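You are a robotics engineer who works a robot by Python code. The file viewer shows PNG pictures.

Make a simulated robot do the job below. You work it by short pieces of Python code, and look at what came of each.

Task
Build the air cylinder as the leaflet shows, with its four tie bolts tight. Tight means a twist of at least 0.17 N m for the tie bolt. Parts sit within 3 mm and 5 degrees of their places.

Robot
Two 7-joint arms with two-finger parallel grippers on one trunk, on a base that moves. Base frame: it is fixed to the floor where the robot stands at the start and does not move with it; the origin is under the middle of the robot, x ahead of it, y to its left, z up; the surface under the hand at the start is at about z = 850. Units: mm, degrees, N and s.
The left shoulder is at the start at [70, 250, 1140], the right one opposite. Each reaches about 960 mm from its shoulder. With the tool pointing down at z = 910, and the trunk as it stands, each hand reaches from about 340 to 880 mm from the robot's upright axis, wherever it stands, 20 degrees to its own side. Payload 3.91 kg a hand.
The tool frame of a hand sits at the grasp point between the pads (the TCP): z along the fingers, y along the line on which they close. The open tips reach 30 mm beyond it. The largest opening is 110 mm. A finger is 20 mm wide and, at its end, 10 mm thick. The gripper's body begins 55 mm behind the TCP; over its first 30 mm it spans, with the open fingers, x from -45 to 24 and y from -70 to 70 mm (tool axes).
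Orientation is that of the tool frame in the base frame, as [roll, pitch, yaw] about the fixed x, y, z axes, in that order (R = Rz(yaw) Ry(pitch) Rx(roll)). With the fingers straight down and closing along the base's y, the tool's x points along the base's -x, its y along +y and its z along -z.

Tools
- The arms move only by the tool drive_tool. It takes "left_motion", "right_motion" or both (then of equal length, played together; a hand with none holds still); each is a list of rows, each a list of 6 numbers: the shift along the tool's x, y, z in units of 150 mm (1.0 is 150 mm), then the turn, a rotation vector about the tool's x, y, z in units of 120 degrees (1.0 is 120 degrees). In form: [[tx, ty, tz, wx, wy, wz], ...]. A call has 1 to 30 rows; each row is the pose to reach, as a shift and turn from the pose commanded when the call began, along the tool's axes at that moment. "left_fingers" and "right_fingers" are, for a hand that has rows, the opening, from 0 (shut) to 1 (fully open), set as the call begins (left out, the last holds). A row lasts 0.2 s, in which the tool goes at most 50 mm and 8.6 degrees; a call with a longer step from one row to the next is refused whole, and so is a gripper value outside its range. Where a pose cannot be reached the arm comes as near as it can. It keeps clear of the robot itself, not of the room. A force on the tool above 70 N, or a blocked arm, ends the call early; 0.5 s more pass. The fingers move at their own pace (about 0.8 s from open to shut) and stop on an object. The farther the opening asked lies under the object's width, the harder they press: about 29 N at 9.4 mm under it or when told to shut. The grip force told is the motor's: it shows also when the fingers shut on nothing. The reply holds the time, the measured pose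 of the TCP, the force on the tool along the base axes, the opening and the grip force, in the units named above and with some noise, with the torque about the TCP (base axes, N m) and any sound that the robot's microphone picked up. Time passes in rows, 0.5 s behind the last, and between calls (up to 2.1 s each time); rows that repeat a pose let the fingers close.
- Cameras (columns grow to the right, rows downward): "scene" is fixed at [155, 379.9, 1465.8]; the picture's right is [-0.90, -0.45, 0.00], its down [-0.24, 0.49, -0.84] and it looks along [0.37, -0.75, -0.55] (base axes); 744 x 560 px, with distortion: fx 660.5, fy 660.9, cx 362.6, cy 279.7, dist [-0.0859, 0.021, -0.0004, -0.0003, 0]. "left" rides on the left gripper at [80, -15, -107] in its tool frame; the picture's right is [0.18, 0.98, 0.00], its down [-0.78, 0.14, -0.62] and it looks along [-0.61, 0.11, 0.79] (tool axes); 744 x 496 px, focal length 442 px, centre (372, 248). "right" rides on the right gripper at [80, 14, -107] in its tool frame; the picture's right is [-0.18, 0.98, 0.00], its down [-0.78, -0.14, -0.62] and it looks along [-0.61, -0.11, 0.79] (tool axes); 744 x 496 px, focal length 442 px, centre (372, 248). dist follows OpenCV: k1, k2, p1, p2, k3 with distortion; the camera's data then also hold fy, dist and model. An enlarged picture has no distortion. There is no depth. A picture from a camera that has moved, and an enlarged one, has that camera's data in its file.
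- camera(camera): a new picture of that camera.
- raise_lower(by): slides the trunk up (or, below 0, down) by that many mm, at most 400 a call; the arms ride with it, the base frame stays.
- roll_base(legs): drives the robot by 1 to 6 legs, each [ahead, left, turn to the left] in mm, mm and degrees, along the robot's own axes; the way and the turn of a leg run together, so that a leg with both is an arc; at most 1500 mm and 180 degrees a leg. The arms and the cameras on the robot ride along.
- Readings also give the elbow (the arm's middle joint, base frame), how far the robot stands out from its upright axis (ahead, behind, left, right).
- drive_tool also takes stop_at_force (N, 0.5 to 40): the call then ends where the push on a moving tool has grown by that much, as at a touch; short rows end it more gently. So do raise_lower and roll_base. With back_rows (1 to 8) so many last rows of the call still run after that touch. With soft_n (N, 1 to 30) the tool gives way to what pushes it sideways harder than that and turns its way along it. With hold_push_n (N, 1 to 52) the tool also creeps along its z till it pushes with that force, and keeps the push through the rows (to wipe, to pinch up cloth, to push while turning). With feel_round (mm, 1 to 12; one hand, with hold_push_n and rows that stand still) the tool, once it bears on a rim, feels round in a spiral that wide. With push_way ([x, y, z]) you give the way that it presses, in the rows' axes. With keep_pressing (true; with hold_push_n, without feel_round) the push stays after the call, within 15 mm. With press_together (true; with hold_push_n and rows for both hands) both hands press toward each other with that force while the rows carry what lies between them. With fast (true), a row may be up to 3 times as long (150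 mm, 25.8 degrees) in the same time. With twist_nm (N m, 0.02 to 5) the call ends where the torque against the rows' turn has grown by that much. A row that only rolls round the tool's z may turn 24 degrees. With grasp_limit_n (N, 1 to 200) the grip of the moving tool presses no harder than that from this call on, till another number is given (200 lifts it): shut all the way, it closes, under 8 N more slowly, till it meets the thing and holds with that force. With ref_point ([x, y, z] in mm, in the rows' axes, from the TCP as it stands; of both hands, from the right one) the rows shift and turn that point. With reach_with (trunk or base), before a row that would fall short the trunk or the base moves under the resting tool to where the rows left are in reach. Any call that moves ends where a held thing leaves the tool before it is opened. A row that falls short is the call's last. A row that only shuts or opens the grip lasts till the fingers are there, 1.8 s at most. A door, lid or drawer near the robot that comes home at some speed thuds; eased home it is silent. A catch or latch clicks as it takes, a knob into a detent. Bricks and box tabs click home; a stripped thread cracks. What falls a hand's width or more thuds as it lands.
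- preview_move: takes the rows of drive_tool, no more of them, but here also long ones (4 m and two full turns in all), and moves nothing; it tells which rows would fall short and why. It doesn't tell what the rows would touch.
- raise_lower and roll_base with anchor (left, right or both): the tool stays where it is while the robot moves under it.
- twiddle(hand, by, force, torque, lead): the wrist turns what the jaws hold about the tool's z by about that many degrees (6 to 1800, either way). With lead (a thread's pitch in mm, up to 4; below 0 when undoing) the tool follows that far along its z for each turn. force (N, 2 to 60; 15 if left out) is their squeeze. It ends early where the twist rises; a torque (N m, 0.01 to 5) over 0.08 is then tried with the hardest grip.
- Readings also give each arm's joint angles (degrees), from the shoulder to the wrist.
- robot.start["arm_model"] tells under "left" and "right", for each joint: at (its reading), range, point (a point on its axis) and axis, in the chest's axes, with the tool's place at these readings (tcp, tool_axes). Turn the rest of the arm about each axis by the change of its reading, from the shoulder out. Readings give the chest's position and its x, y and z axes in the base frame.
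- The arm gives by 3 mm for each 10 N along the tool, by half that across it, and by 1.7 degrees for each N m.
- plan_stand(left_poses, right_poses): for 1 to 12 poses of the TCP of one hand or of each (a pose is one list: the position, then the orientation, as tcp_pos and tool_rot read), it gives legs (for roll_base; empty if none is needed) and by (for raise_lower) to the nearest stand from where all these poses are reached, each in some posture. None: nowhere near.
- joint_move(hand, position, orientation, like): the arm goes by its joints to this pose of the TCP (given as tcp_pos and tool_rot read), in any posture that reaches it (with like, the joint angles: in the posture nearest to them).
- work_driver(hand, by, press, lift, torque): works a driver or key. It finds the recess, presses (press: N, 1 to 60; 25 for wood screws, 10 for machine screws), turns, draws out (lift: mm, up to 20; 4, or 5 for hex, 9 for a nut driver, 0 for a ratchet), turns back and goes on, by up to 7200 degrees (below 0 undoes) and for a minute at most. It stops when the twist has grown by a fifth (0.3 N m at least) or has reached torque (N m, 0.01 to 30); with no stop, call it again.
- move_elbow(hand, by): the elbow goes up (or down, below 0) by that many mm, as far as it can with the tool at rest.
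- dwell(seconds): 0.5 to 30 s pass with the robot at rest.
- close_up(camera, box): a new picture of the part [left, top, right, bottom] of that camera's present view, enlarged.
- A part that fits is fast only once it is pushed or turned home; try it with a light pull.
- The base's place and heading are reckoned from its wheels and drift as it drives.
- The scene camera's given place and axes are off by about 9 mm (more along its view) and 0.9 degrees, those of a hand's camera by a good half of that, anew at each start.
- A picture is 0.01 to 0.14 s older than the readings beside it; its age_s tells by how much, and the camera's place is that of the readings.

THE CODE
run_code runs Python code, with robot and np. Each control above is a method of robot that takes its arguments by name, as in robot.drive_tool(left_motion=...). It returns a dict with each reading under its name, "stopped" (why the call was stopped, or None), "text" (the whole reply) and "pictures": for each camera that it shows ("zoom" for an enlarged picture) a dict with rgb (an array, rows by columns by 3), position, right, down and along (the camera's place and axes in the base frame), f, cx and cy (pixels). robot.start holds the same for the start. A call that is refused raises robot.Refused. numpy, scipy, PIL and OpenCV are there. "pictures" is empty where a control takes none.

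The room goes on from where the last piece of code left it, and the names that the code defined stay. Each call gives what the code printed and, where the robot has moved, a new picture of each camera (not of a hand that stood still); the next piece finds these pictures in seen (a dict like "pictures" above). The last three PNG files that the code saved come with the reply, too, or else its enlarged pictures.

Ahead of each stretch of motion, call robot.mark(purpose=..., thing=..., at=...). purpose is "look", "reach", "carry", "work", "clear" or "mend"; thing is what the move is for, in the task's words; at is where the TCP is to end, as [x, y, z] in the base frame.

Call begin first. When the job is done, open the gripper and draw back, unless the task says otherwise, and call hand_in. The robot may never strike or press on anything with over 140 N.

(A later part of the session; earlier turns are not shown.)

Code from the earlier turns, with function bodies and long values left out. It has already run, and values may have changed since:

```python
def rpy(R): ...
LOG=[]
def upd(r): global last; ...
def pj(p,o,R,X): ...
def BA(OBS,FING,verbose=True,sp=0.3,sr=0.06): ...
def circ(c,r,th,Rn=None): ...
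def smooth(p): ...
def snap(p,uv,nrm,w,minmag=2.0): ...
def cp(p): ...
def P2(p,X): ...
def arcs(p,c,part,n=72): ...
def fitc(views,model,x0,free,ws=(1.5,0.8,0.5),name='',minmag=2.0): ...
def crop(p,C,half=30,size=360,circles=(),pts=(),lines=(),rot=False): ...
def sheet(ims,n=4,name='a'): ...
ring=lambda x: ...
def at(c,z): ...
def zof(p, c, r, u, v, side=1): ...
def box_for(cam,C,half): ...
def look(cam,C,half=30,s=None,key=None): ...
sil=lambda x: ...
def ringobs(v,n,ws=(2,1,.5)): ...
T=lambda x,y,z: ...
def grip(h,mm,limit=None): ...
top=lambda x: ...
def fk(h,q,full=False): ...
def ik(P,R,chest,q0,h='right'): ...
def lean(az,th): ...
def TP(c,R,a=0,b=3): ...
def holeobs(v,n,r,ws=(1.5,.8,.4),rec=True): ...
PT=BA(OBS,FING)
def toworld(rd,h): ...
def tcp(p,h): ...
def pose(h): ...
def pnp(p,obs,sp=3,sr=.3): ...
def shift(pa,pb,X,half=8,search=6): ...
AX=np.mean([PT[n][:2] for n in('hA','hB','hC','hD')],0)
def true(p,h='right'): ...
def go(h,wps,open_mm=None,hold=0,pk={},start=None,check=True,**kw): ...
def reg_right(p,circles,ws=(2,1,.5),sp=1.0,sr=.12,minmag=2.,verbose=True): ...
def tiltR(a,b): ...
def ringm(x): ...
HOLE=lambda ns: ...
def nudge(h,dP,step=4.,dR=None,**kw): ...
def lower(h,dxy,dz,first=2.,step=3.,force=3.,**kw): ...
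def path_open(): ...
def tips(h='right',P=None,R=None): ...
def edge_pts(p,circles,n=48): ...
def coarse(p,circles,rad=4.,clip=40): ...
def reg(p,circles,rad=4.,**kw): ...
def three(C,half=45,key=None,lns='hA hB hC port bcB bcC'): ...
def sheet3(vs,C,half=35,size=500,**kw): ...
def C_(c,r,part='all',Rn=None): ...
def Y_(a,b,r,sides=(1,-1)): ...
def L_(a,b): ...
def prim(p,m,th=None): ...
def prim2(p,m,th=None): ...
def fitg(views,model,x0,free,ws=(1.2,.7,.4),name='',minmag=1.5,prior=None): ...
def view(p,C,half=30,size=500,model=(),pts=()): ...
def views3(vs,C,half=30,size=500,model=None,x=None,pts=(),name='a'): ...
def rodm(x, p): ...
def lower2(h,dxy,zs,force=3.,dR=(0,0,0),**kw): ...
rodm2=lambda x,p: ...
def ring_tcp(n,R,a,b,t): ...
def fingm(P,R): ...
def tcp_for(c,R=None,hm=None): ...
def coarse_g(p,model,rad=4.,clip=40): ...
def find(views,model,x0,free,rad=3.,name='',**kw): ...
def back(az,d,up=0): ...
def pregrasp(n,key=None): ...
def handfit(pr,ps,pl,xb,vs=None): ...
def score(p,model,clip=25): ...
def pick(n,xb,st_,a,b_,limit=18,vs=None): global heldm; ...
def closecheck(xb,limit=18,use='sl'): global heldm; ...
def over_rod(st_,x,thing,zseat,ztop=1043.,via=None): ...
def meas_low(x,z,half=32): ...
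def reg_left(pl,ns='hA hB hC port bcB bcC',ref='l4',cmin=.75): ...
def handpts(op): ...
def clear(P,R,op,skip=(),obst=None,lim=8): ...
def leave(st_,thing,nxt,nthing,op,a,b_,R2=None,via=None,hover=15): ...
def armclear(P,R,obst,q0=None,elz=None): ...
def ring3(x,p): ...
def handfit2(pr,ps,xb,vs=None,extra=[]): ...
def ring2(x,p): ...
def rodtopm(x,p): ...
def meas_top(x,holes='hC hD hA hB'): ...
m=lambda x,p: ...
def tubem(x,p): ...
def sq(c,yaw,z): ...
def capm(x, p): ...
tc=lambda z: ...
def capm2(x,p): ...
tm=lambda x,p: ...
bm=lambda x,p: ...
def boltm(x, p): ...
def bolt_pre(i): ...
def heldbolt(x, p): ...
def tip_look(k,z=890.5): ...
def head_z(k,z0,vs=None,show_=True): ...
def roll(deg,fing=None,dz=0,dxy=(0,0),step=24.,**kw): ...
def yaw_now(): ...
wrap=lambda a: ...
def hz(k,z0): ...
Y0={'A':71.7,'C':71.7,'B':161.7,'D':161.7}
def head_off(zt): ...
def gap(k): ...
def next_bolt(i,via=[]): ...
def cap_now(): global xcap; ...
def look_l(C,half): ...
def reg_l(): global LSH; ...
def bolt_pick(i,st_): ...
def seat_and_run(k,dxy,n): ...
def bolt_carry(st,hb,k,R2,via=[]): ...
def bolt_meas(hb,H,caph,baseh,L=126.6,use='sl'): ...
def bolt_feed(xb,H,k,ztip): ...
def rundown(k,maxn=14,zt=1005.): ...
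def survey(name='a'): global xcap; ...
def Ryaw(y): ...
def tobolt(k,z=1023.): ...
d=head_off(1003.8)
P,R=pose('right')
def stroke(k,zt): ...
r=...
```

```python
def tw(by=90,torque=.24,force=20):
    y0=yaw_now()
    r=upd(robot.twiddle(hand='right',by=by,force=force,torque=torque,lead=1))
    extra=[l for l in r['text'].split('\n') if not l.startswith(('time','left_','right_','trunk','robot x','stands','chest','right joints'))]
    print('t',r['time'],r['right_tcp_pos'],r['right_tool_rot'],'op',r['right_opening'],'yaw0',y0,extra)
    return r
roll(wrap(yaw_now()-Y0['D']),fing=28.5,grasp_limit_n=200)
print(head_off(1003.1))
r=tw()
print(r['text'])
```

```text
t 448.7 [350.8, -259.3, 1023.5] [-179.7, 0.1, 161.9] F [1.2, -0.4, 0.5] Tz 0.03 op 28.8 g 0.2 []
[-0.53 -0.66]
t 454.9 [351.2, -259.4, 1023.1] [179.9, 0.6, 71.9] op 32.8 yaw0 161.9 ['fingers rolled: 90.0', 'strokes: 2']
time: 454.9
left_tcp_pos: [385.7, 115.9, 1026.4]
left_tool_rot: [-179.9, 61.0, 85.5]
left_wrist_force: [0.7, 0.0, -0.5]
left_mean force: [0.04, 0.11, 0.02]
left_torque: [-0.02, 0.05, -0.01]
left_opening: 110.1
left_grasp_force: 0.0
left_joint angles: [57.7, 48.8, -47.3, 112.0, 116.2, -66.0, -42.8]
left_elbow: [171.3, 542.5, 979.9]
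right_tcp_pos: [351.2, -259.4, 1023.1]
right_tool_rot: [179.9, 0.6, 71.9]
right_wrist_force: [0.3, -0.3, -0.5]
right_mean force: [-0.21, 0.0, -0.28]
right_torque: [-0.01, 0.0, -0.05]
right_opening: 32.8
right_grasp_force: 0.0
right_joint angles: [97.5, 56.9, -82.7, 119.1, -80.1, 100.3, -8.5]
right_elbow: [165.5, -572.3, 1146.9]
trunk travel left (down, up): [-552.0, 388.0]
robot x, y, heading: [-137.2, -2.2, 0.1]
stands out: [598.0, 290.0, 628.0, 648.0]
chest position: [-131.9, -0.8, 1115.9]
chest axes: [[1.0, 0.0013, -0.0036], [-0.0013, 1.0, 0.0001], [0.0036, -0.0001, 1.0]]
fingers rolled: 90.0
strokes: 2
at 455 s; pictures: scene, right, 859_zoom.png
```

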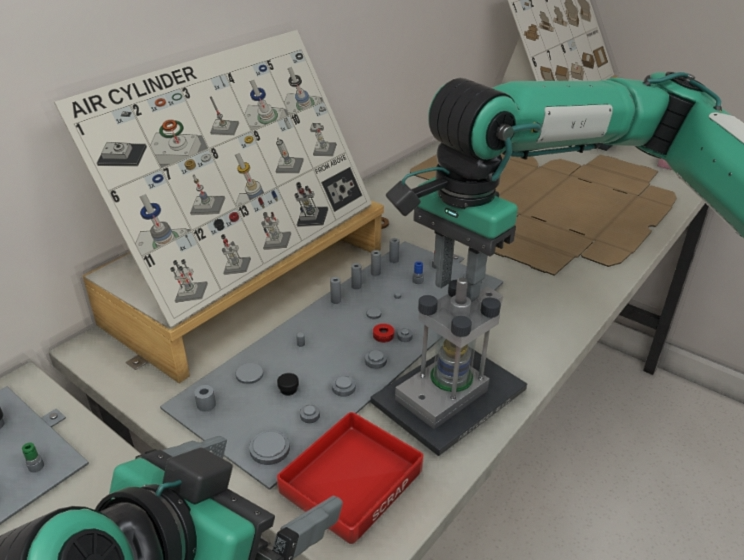

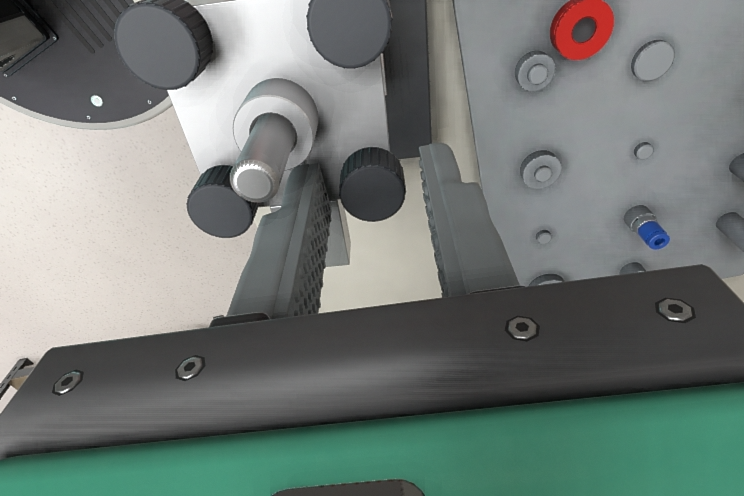

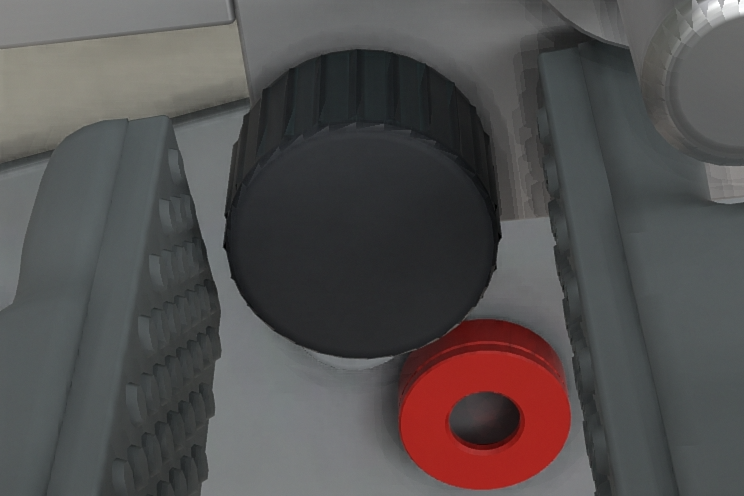

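```python
x,hs=survey()
pl=look_l(at(AX,996),40)
pr=look('right',at(PT['hD'],996),18)
sheet([view(pl,at(AX,996),45,1000),view(pr,at(PT['hD'],996),18,1000)],2,'b')
for l in LOG[-12:]: print(l['time'],l['right_tool_rot'],l['right_torque'],l['right_grasp_force'],l['right_opening'])
```

```text
left shift [ 6.03 -5.91]
cap [ 332.34 -225.64  988.93   68.23    3.76   54.1     4.4    34.      0.17    0.07   11.96   19.71]  scene 129/197 left 121/144
head A [ 366.95 -210.52 1003.88]  scene 51/62 left 37/59
head B [ 318.61 -191.55 1003.08]  scene 61/62 left 42/60
head C [ 299.75 -240.21 1003.86]  scene 62/62 left 41/58
head D [ 348.13 -259.18 1003.04]  scene 19/49 left 37/53
426.7 [-179.9, -0.4, 71.9] [0.0, 0.03, -0.01] 0.0 32.4
430.3 [-179.9, 0.5, 161.7] [-0.01, -0.03, 0.0] 0.0 32.4
431.6 [180.0, 0.5, 161.7] [0.01, 0.01, 0.03] 0.1 32.4
434.2 [179.9, 0.0, 65.6] [0.03, 0.09, -0.02] 7.3 21.1
435.9 [-179.8, 0.4, 162.1] [0.03, 0.01, -0.01] 0.1 29.0
438.1 [179.7, 0.3, 65.9] [-0.04, 0.08, 0.0] 7.3 20.6
439.9 [-179.8, 0.1, 162.0] [0.02, 0.03, -0.01] 0.1 28.7
442.4 [179.7, 0.3, 65.7] [0.0, -0.03, 0.01] 7.1 20.9
444.1 [-179.8, 0.3, 161.9] [0.0, -0.03, 0.03] 0.0 29.1
447.2 [-179.9, 0.4, 78.7] [-0.05, 0.06, 0.0] 7.2 20.8
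448.7 [-179.7, 0.1, 161.9] [-0.01, 0.03, 0.03] 0.2 28.8
454.9 [179.9, 0.6, 71.9] [-0.01, 0.0, -0.05] 0.0 32.8
at 455 s; pictures: a.png, b.png
```

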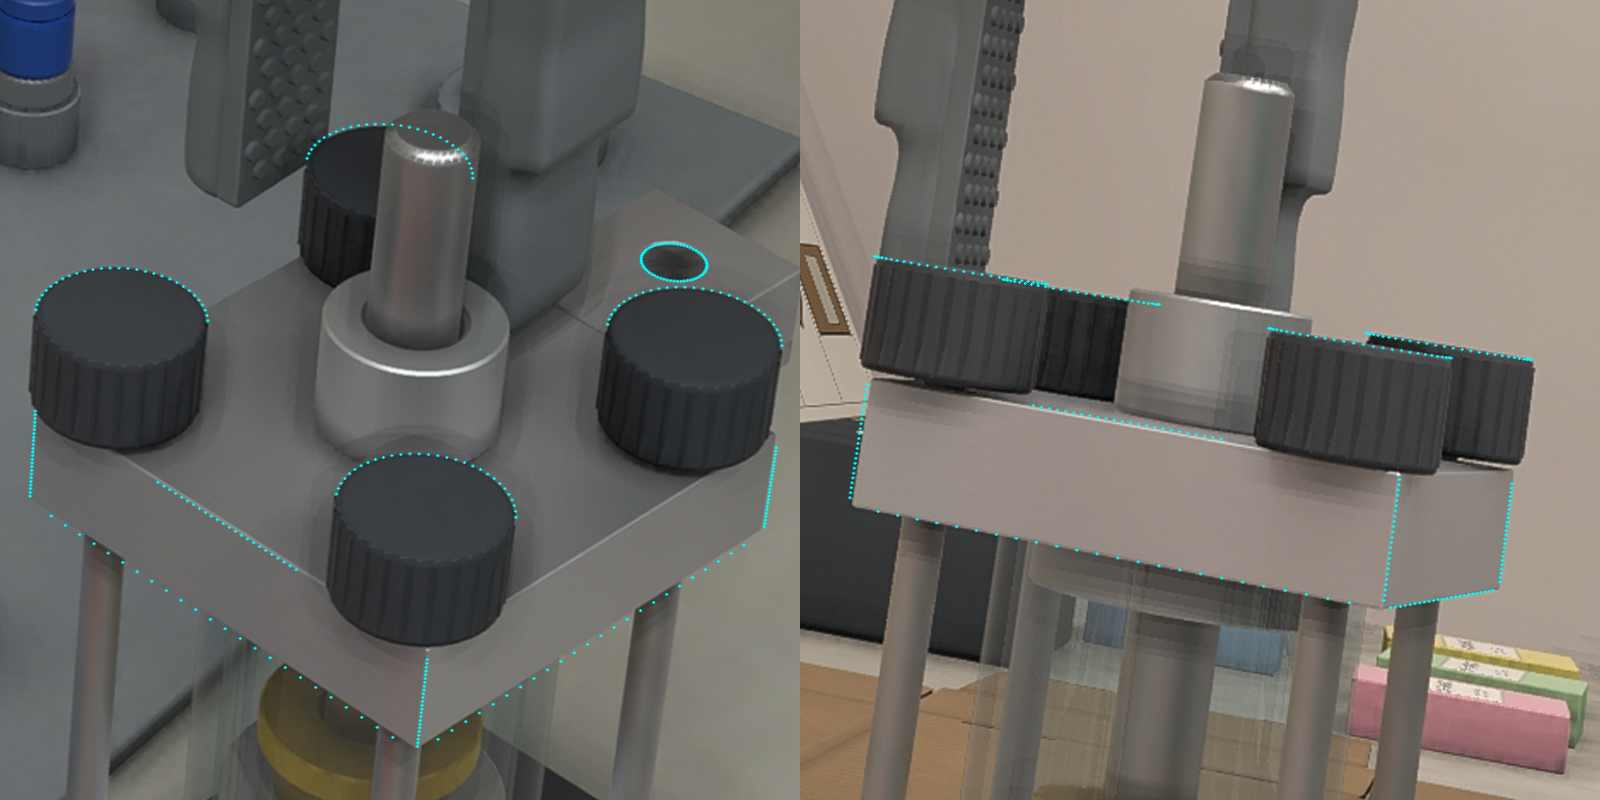

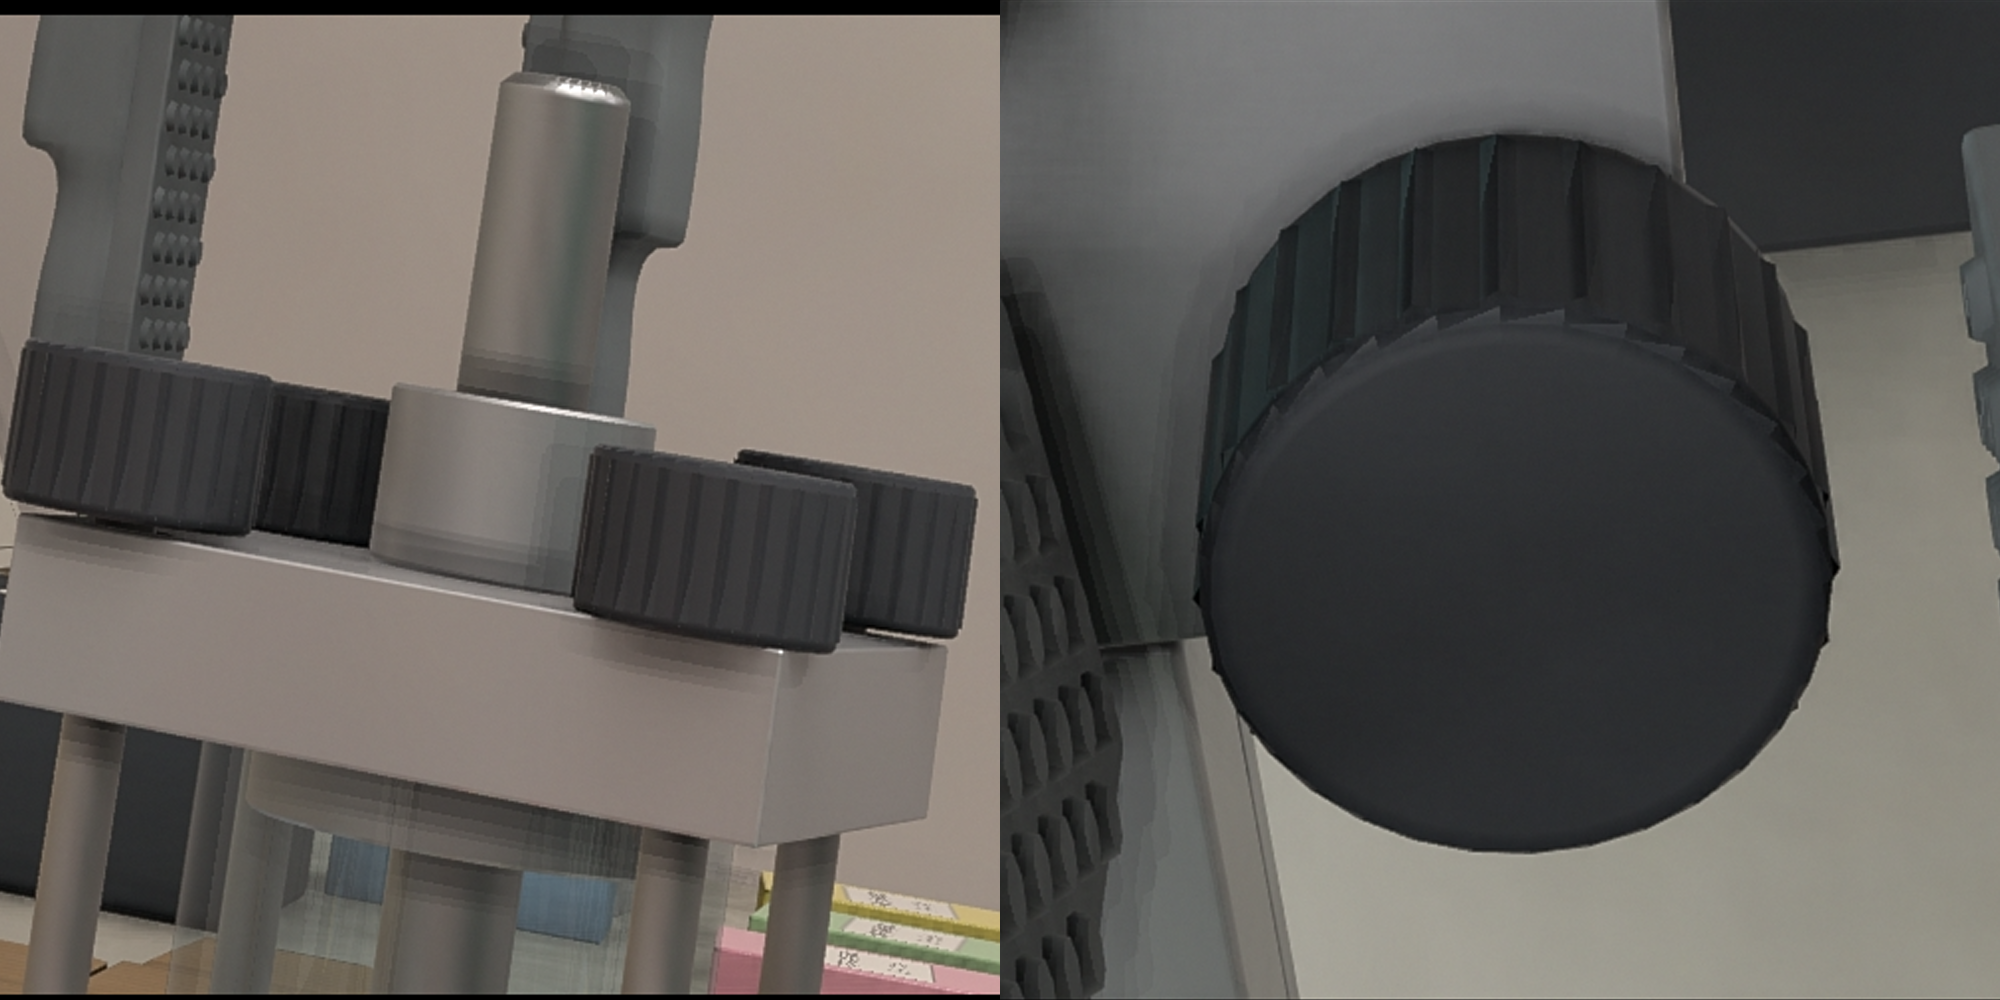

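```python
def tstroke(k,zt,torque=.24,by=96):
    d=head_off(zt);dd=np.clip(d*.6,-1,1) if np.linalg.norm(d)>1.0 else np.zeros(2)
    print('head off',d)
    roll(wrap(yaw_now()-Y0[k]),dxy=dd)
    return tw(by,torque)
r=tstroke('D',1003.0)
x,hs=survey()
```

```text
head off [-0.13  0.04]
t 456.4 [352.2, -259.4, 1022.8] [-179.7, 0.1, 161.5] F [0.3, 0.2, 0.5] Tz -0.01 op 32.8 g 0.1 []
t 464.3 [350.8, -259.5, 1022.9] [-179.9, 0.2, 65.7] op 33.0 yaw0 161.5 ['fingers rolled: 96.0', 'strokes: 2']
left shift [ 6.   -5.94]
cap [ 332.45 -225.65  988.89   68.12    3.76   54.1     4.4    34.      0.24    0.1    11.96   19.71]  scene 128/196 left 122/144
head A [ 366.94 -210.52 1003.87]  scene 50/62 left 38/60
head B [ 318.61 -191.55 1003.08]  scene 61/62 left 45/60
head C [ 299.76 -240.21 1003.85]  scene 62/62 left 42/59
head D [ 348.15 -259.18 1002.9 ]  scene 19/51 left 34/49
at 464 s; pictures: scene, right, a.png
```

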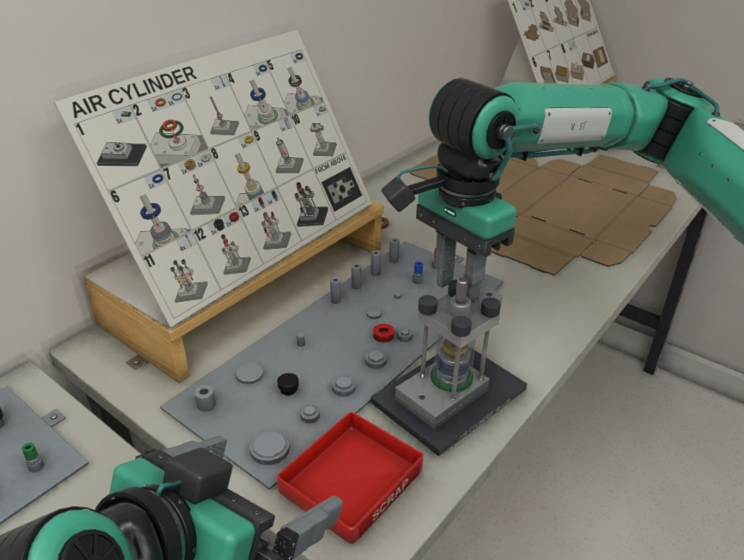

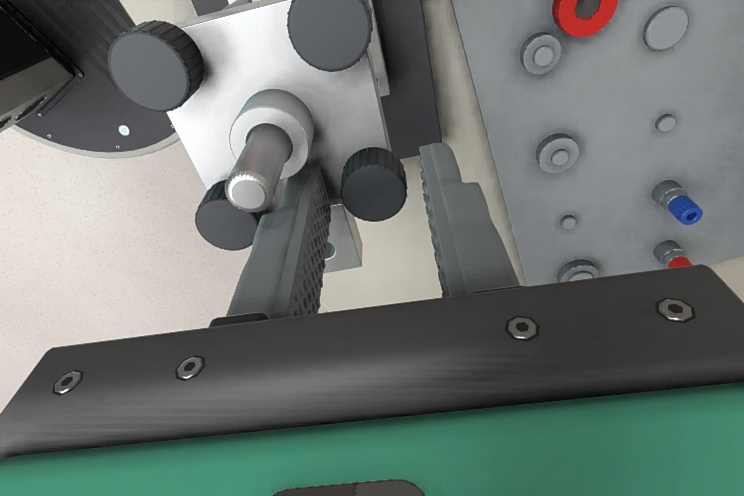

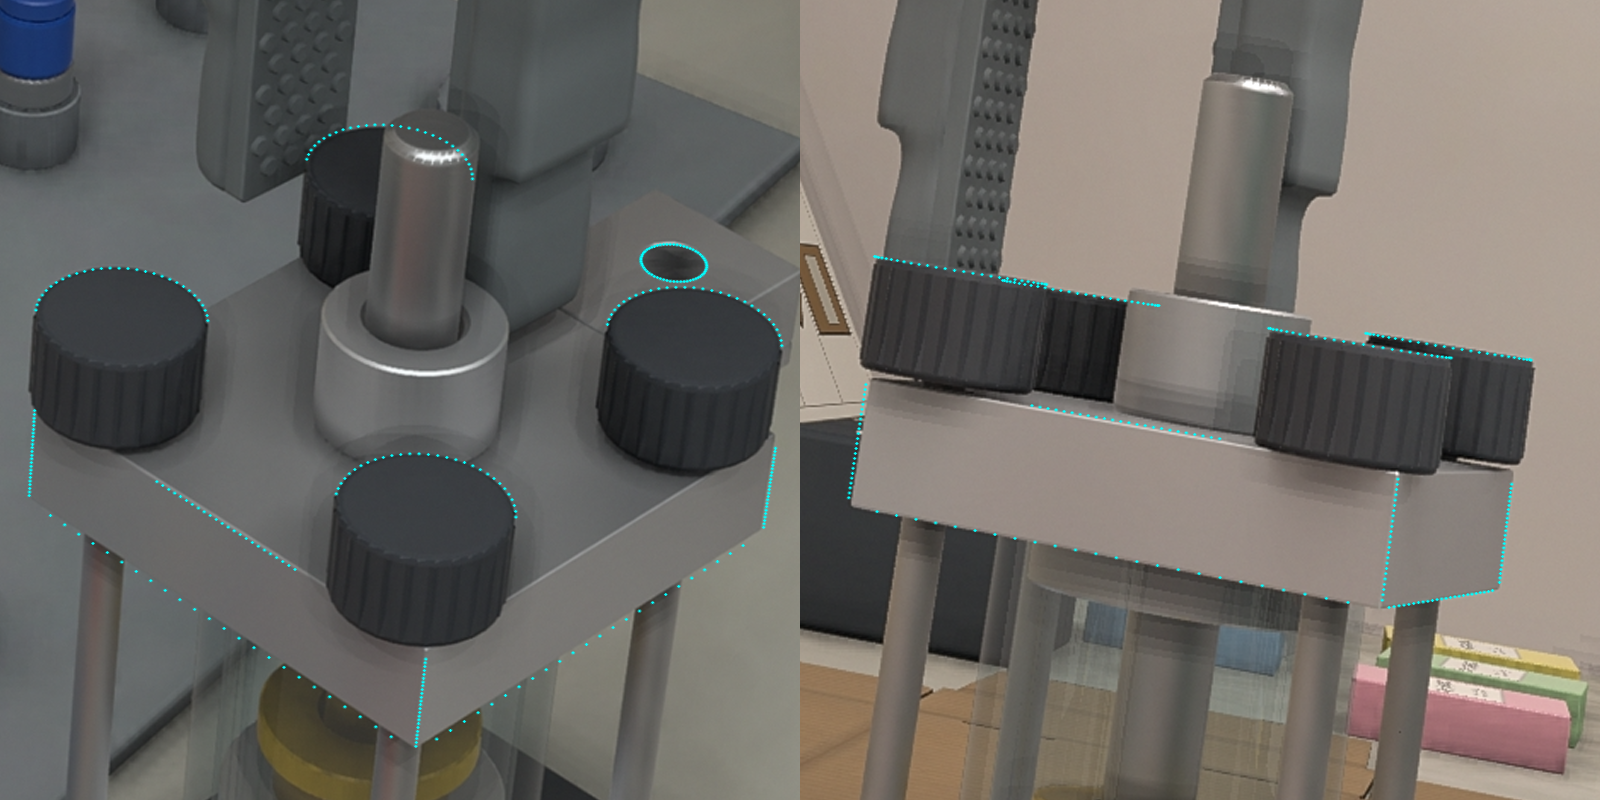

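```python
d=head_off(1002.9);print(d)
roll(wrap(yaw_now()-Y0['D']))
r=grip('right',0)
print(r['right_torque'])
r=roll(48,step=6.,twist_nm=.22)
print(r['text'])
```

```text
[0.32 0.01]
t 465.5 [350.3, -257.9, 1022.4] [-180.0, 0.1, 161.7] F [0.4, 0.6, -0.1] Tz 0.0 op 33.0 g 0.0 []
t 466.1 stop: None | right [350.7, -259.4, 1022.5] [-179.7, 0.3, 161.6] F [0.6, -0.3, -0.9] T [-0.03, -0.04, 0.05] open 20.5 grip 29.1 q [91.5, 56.4, -75.1, 119.3, -81.7, 103.8, -97.6]
   > right joints allow a turn about the tool's z of: [270.0, -70.0]
[-0.03, -0.04, 0.05]
t 468.6 [351.2, -259.6, 1022.5] [-179.7, 0.0, 124.0] F [-0.6, 2.5, 0.1] Tz -0.08 op 20.4 g 29.4 ['stopped in row 7 (right hand): the torque grew by the amount asked; the commanded pose is now the measured one']
time: 468.6
left_tcp_pos: [386.5, 116.7, 1025.2]
left_tool_rot: [-179.9, 61.0, 85.5]
left_wrist_force: [0.0, 0.1, 0.2]
left_torque: [0.0, -0.02, -0.01]
left_opening: 110.1
left_grasp_force: 0.1
left_joint angles: [58.0, 48.8, -47.4, 112.0, 116.3, -66.0, -42.7]
left_elbow: [171.9, 541.2, 980.2]
right_tcp_pos: [351.2, -259.6, 1022.5]
right_tool_rot: [-179.7, 0.0, 124.0]
right_wrist_force: [-0.6, 2.5, 0.1]
right_torque: [0.04, -0.03, -0.08]
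right_opening: 20.4
right_grasp_force: 29.4
right_joint angles: [92.8, 56.6, -76.7, 119.0, -81.0, 103.0, -60.4]
right_elbow: [169.4, -572.2, 1127.2]
right joints allow a turn about the tool's z of: [230.0, -110.0]
trunk travel left (down, up): [-549.0, 391.0]
robot x, y, heading: [-137.2, -2.1, 0.1]
stands out: [598.0, 290.0, 628.0, 649.0]
chest position: [-133.2, -0.6, 1113.5]
chest axes: [[1.0, 0.0013, -0.0036], [-0.0013, 1.0, -0.0001], [0.0036, 0.0001, 1.0]]
stopped in row 7 (right hand): the torque grew by the amount asked; the commanded pose is now the measured one
at 469 s; pictures: scene, right, 874_zoom.png
```

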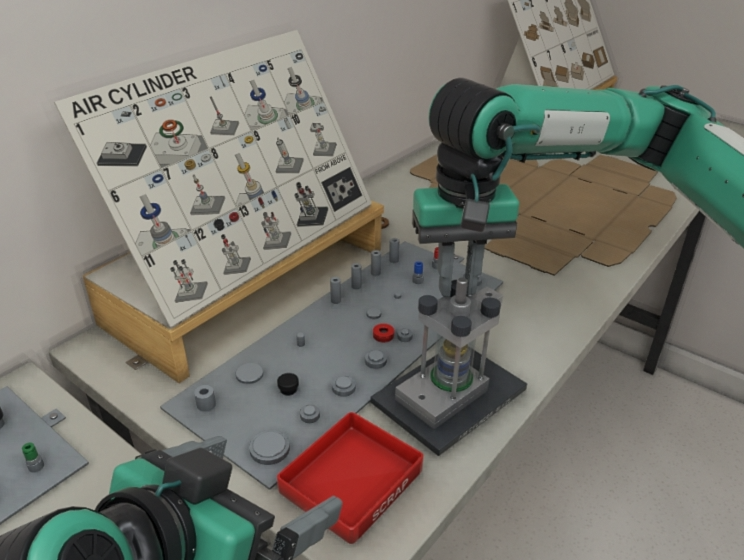

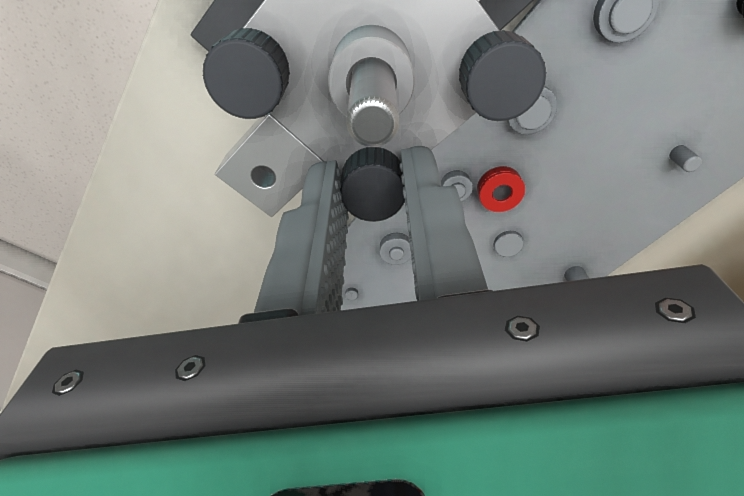

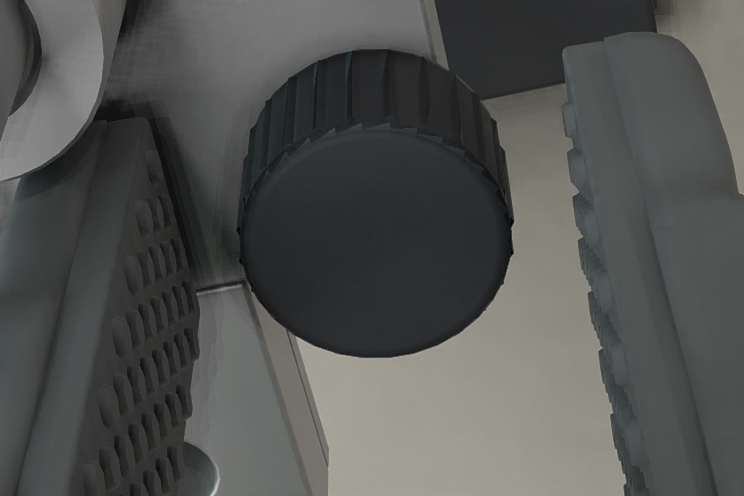

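```python
r=tw(45,.26,force=29)
print(r['text'])
```

```text
t 478.1 [350.9, -259.0, 1023.0] [-179.6, -0.3, 116.8] op 32.2 yaw0 123.99999999999997 ['fingers rolled: 2.0', 'strokes: 2', 'stopped: the twist at the wrist rose to the torque asked for']
time: 478.1
left_tcp_pos: [386.5, 116.5, 1025.2]
left_tool_rot: [-179.9, 61.0, 85.5]
left_wrist_force: [0.4, 0.1, -0.6]
left_mean force: [-0.16, 0.11, 0.22]
left_torque: [-0.04, -0.01, -0.02]
left_opening: 110.1
left_grasp_force: 0.0
left_joint angles: [58.0, 48.8, -47.4, 112.0, 116.3, -66.0, -42.7]
left_elbow: [171.9, 541.2, 980.2]
right_tcp_pos: [350.9, -259.0, 1023.0]
right_tool_rot: [-179.6, -0.3, 116.8]
right_wrist_force: [-0.3, -0.2, -0.3]
right_mean force: [0.0, -0.09, 0.07]
right_torque: [0.01, 0.01, 0.01]
right_opening: 32.2
right_grasp_force: 0.0
right_joint angles: [92.4, 56.5, -76.2, 118.9, -80.8, 103.2, -53.1]
right_elbow: [168.5, -572.2, 1129.3]
trunk travel left (down, up): [-549.0, 391.0]
robot x, y, heading: [-137.2, -2.1, 0.1]
stands out: [598.0, 290.0, 628.0, 649.0]
chest position: [-133.2, -0.8, 1113.5]
chest axes: [[1.0, 0.0013, -0.0036], [-0.0013, 1.0, 0.0001], [0.0036, -0.0001, 1.0]]
fingers rolled: 2.0
strokes: 2
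stopped: the twist at the wrist rose to the torque asked for
at 478 s; pictures: scene, right
```

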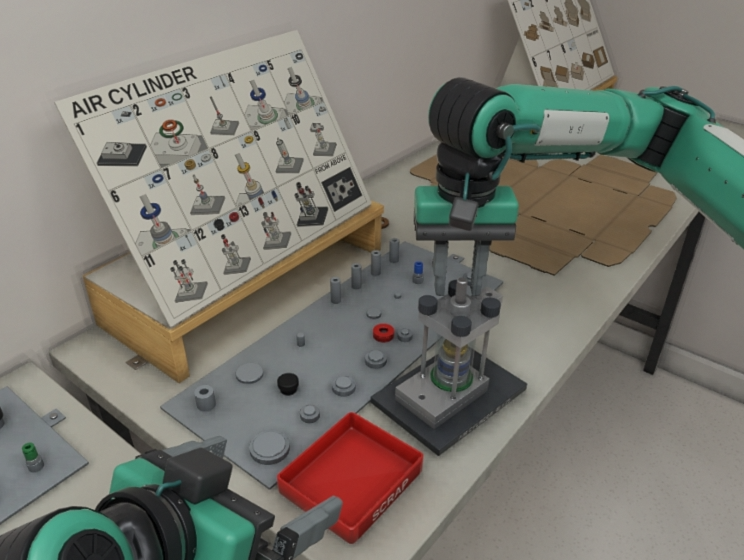

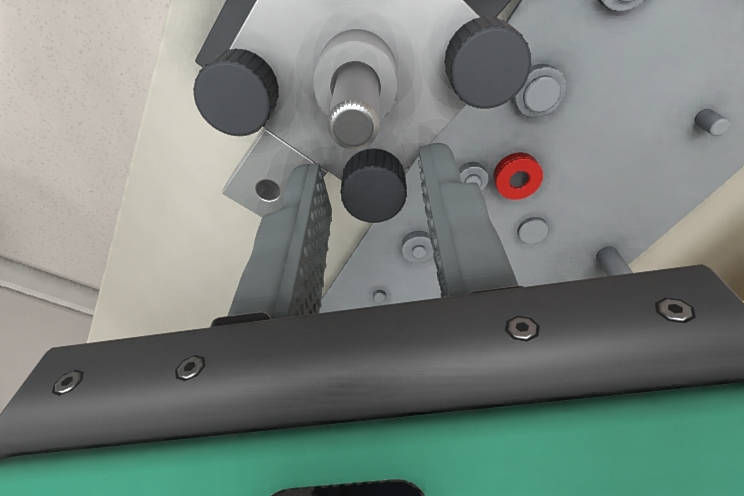

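```python
def onto(k,zt):
    r=tobolt(k)
    d=head_off(zt);print('head off',d,pose('right')[0])
    assert np.linalg.norm(d)<3
    P,R=pose('right')
    r=go('right',[(P+[d[0],d[1],1023-P[2]],R)],pk=dict(acc=10),stop_at_force=6.)
    assert not r['stopped']
    H=PT['h'+k];robot.mark(purpose='work',thing='tie bolt',at=[float(H[0]+2.4),float(H[1]),1023.])
    print('head off',head_off(zt))
onto('B',1003.05)
r=tw(96,.26)
x,hs=survey()
```

```text
t 480.7 stop: None | right [320.0, -190.8, 1046.2] [-179.7, 0.0, 161.7] F [0.4, 0.0, 0.7] T [-0.02, 0.02, 0.0] open 32.2 grip 0.1 q [98.6, 48.7, -79.0, 122.5, -75.8, 101.6, -85.7]
   > right joints allow a turn about the tool's z of: [260.0, -80.0]
   rows 11 moved-asked [-0.84  0.95  0.2 ] rot err [-0.28  0.09  0.  ]
head off [ 0.41 -0.75] [ 317.6 -190.6 1046.2]
t 482.1 stop: None | right [321.4, -192.4, 1024.6] [-179.7, 0.0, 161.7] F [-0.3, 0.0, -0.4] T [0.0, 0.02, 0.0] open 32.2 grip 0.0 q [96.2, 49.3, -80.1, 123.5, -78.5, 100.0, -86.0]
   > right joints allow a turn about the tool's z of: [260.0, -80.0]
   rows 3 moved-asked [ 0.99 -0.85  1.6 ] rot err [-0. -0. -0.]
head off [0.72 0.2 ]
t 490.9 [320.2, -193.0, 1024.1] [179.9, 0.0, 65.9] op 32.7 yaw0 161.7 ['fingers rolled: 96.0', 'strokes: 2']
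left shift [ 4.14 -5.76]
cap [ 332.67 -226.35  988.78   67.57    3.76   54.1     4.4    34.      0.06    0.04   11.96   19.71]  scene 92/161 left 120/144
head A [ 366.84 -210.52 1003.91]  scene 55/62 left 55/60
head B [ 318.62 -191.55 1002.99]  scene 48/58 left 46/60
head C [ 299.56 -240.21 1003.8 ]  scene 27/29 left 18/20
head D [ 348.24 -259.18 1002.81]  scene 23/49 left 13/39
at 491 s; pictures: scene, right, a.png
```

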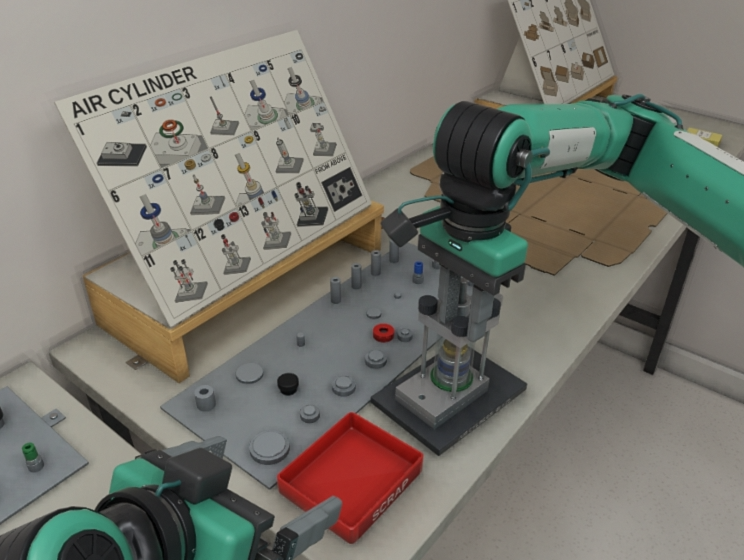

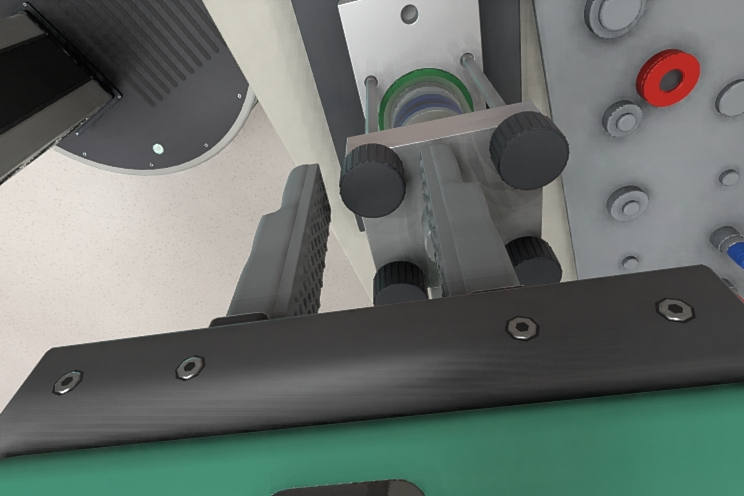

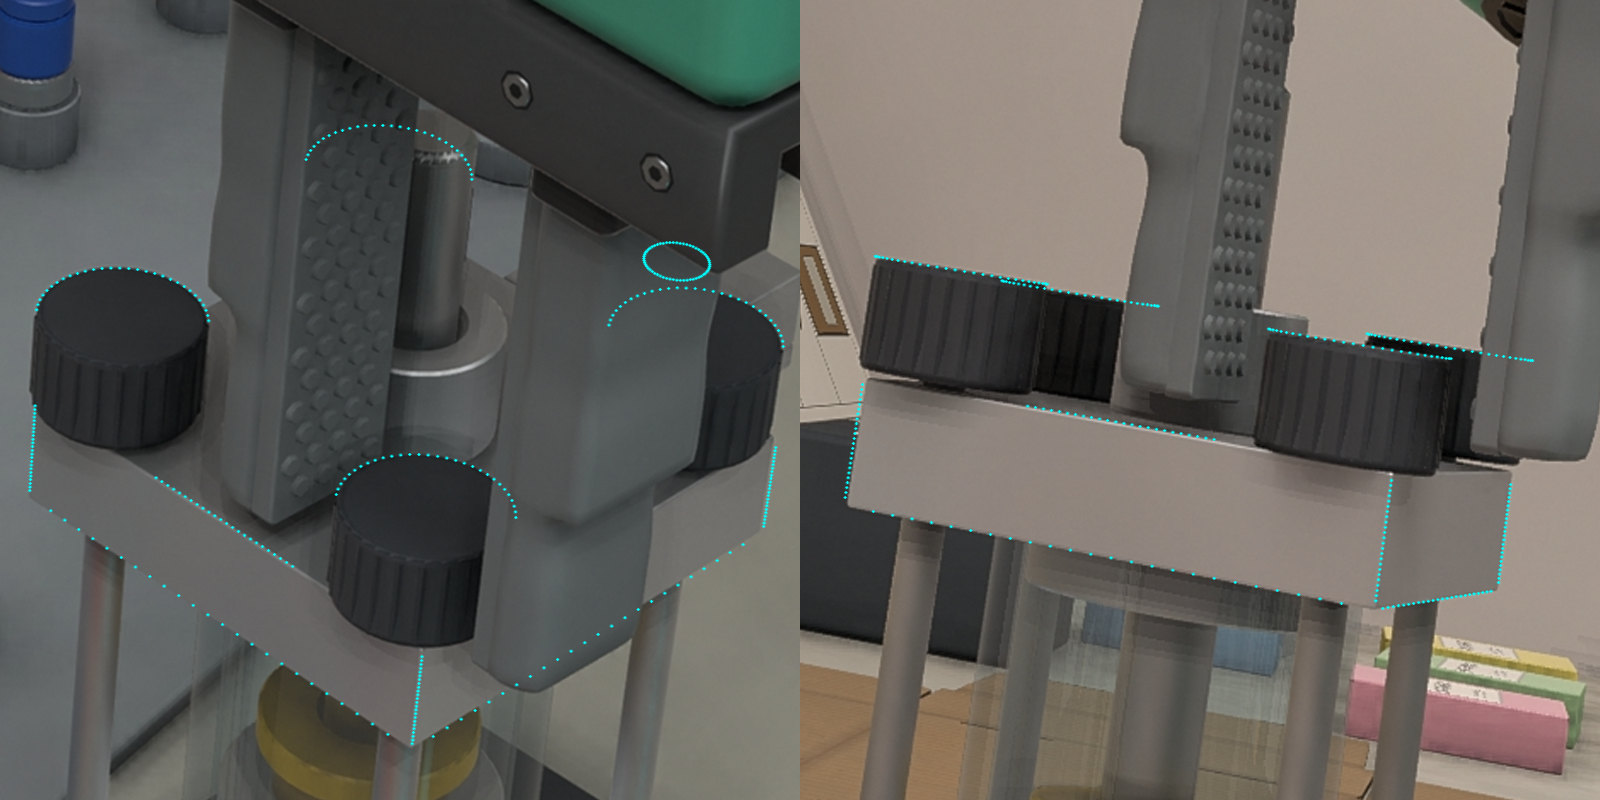

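```python
r=tstroke('B',1002.9,.26)
```

```text
head off [0.53 0.94]
t 492.4 [321.6, -192.1, 1022.9] [180.0, 0.0, 161.6] F [0.1, -0.5, 0.5] Tz 0.0 op 32.7 g 0.1 []
t 499.8 [321.3, -192.6, 1023.4] [-180.0, 0.2, 65.7] op 33.2 yaw0 161.59999999999997 ['fingers rolled: 96.0', 'strokes: 2']
at 500 s; pictures: scene, 891_zoom.png
```

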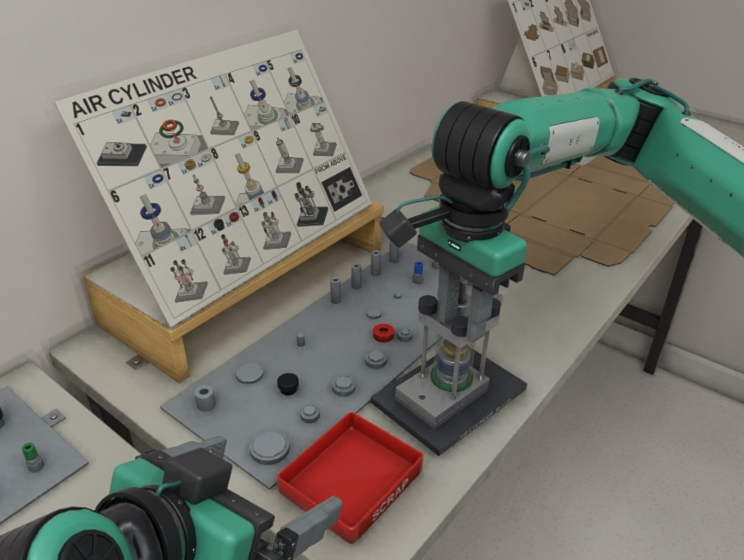

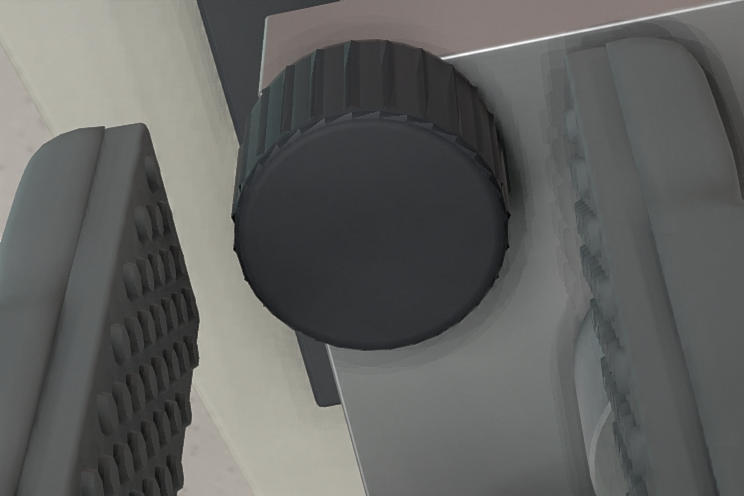

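```python
x,hs=survey()
r=tstroke('B',1002.8,.26)
```

```text
left shift [ 4.71 -5.92]
cap [ 332.7  -226.33  988.71   67.51    3.76   54.1     4.4    34.      0.2     0.08   11.96   19.71]  scene 86/152 left 120/144
head A [ 366.86 -210.52 1003.9 ]  scene 60/62 left 56/60
head B [ 318.61 -191.55 1002.97]  scene 38/42 left 53/58
head C [ 299.56 -240.21 1003.79]  scene 29/31 left 19/33
head D [ 347.9  -259.18 1002.78]  scene 26/35 left 25/35
head off [0.19 0.83]
t 501.0 [321.0, -193.1, 1022.8] [179.9, 0.2, 161.5] F [-0.7, 0.5, 0.3] Tz -0.01 op 33.2 g 0.0 []
t 508.8 [320.5, -192.0, 1023.5] [-180.0, 0.0, 65.4] op 32.6 yaw0 161.50000000000003 ['fingers rolled: 96.0', 'strokes: 2']
at 509 s; pictures: scene, a.png
```

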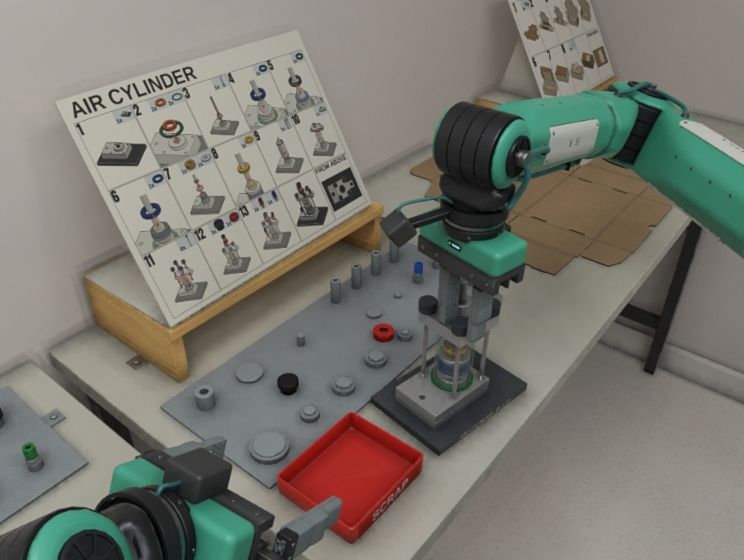

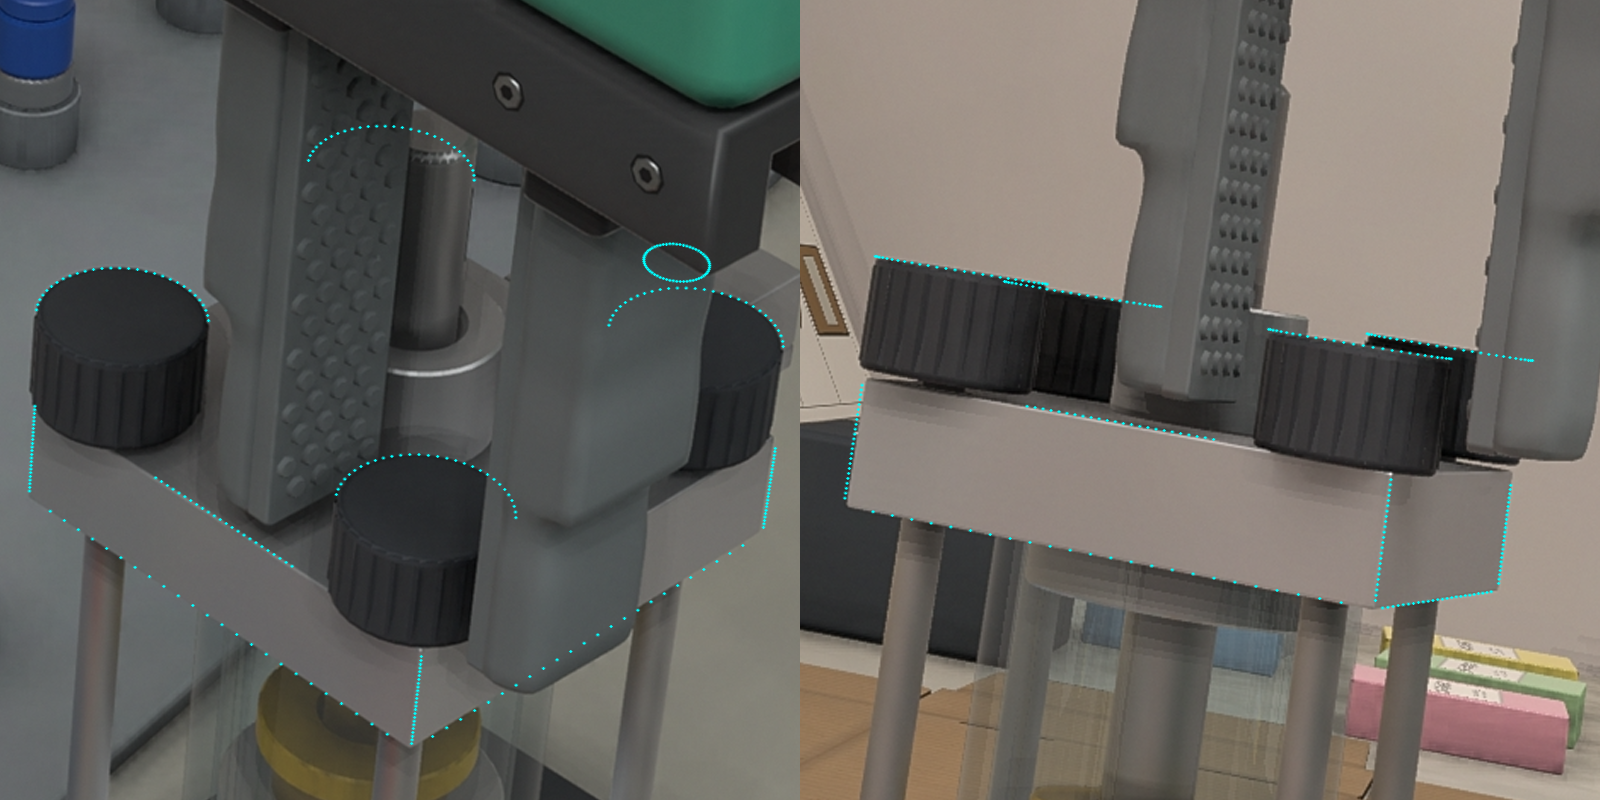

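```python
reg_l();plB0=look_l(at(PT['hB'],996),20)
print(head_off(1002.9))
roll(-60)
r=tw(55,.26,force=29)
plB1=look_l(at(PT['hB'],996),20)
sheet([view(p,at(PT['hB'],996),18,800) for p in (plB0,plB1)],2)
```

```text
left shift [ 5.03 -6.16]
[0.61 0.14]
t 509.9 [321.3, -193.1, 1023.6] [-179.9, 0.3, 125.6] F [0.0, -0.7, -0.2] Tz -0.02 op 32.6 g 0.1 []
t 516.8 [321.1, -192.9, 1023.2] [179.9, -0.1, 70.7] op 32.5 yaw0 125.6 ['fingers rolled: 55.0', 'strokes: 1']
at 517 s; pictures: scene, right, a.png
```

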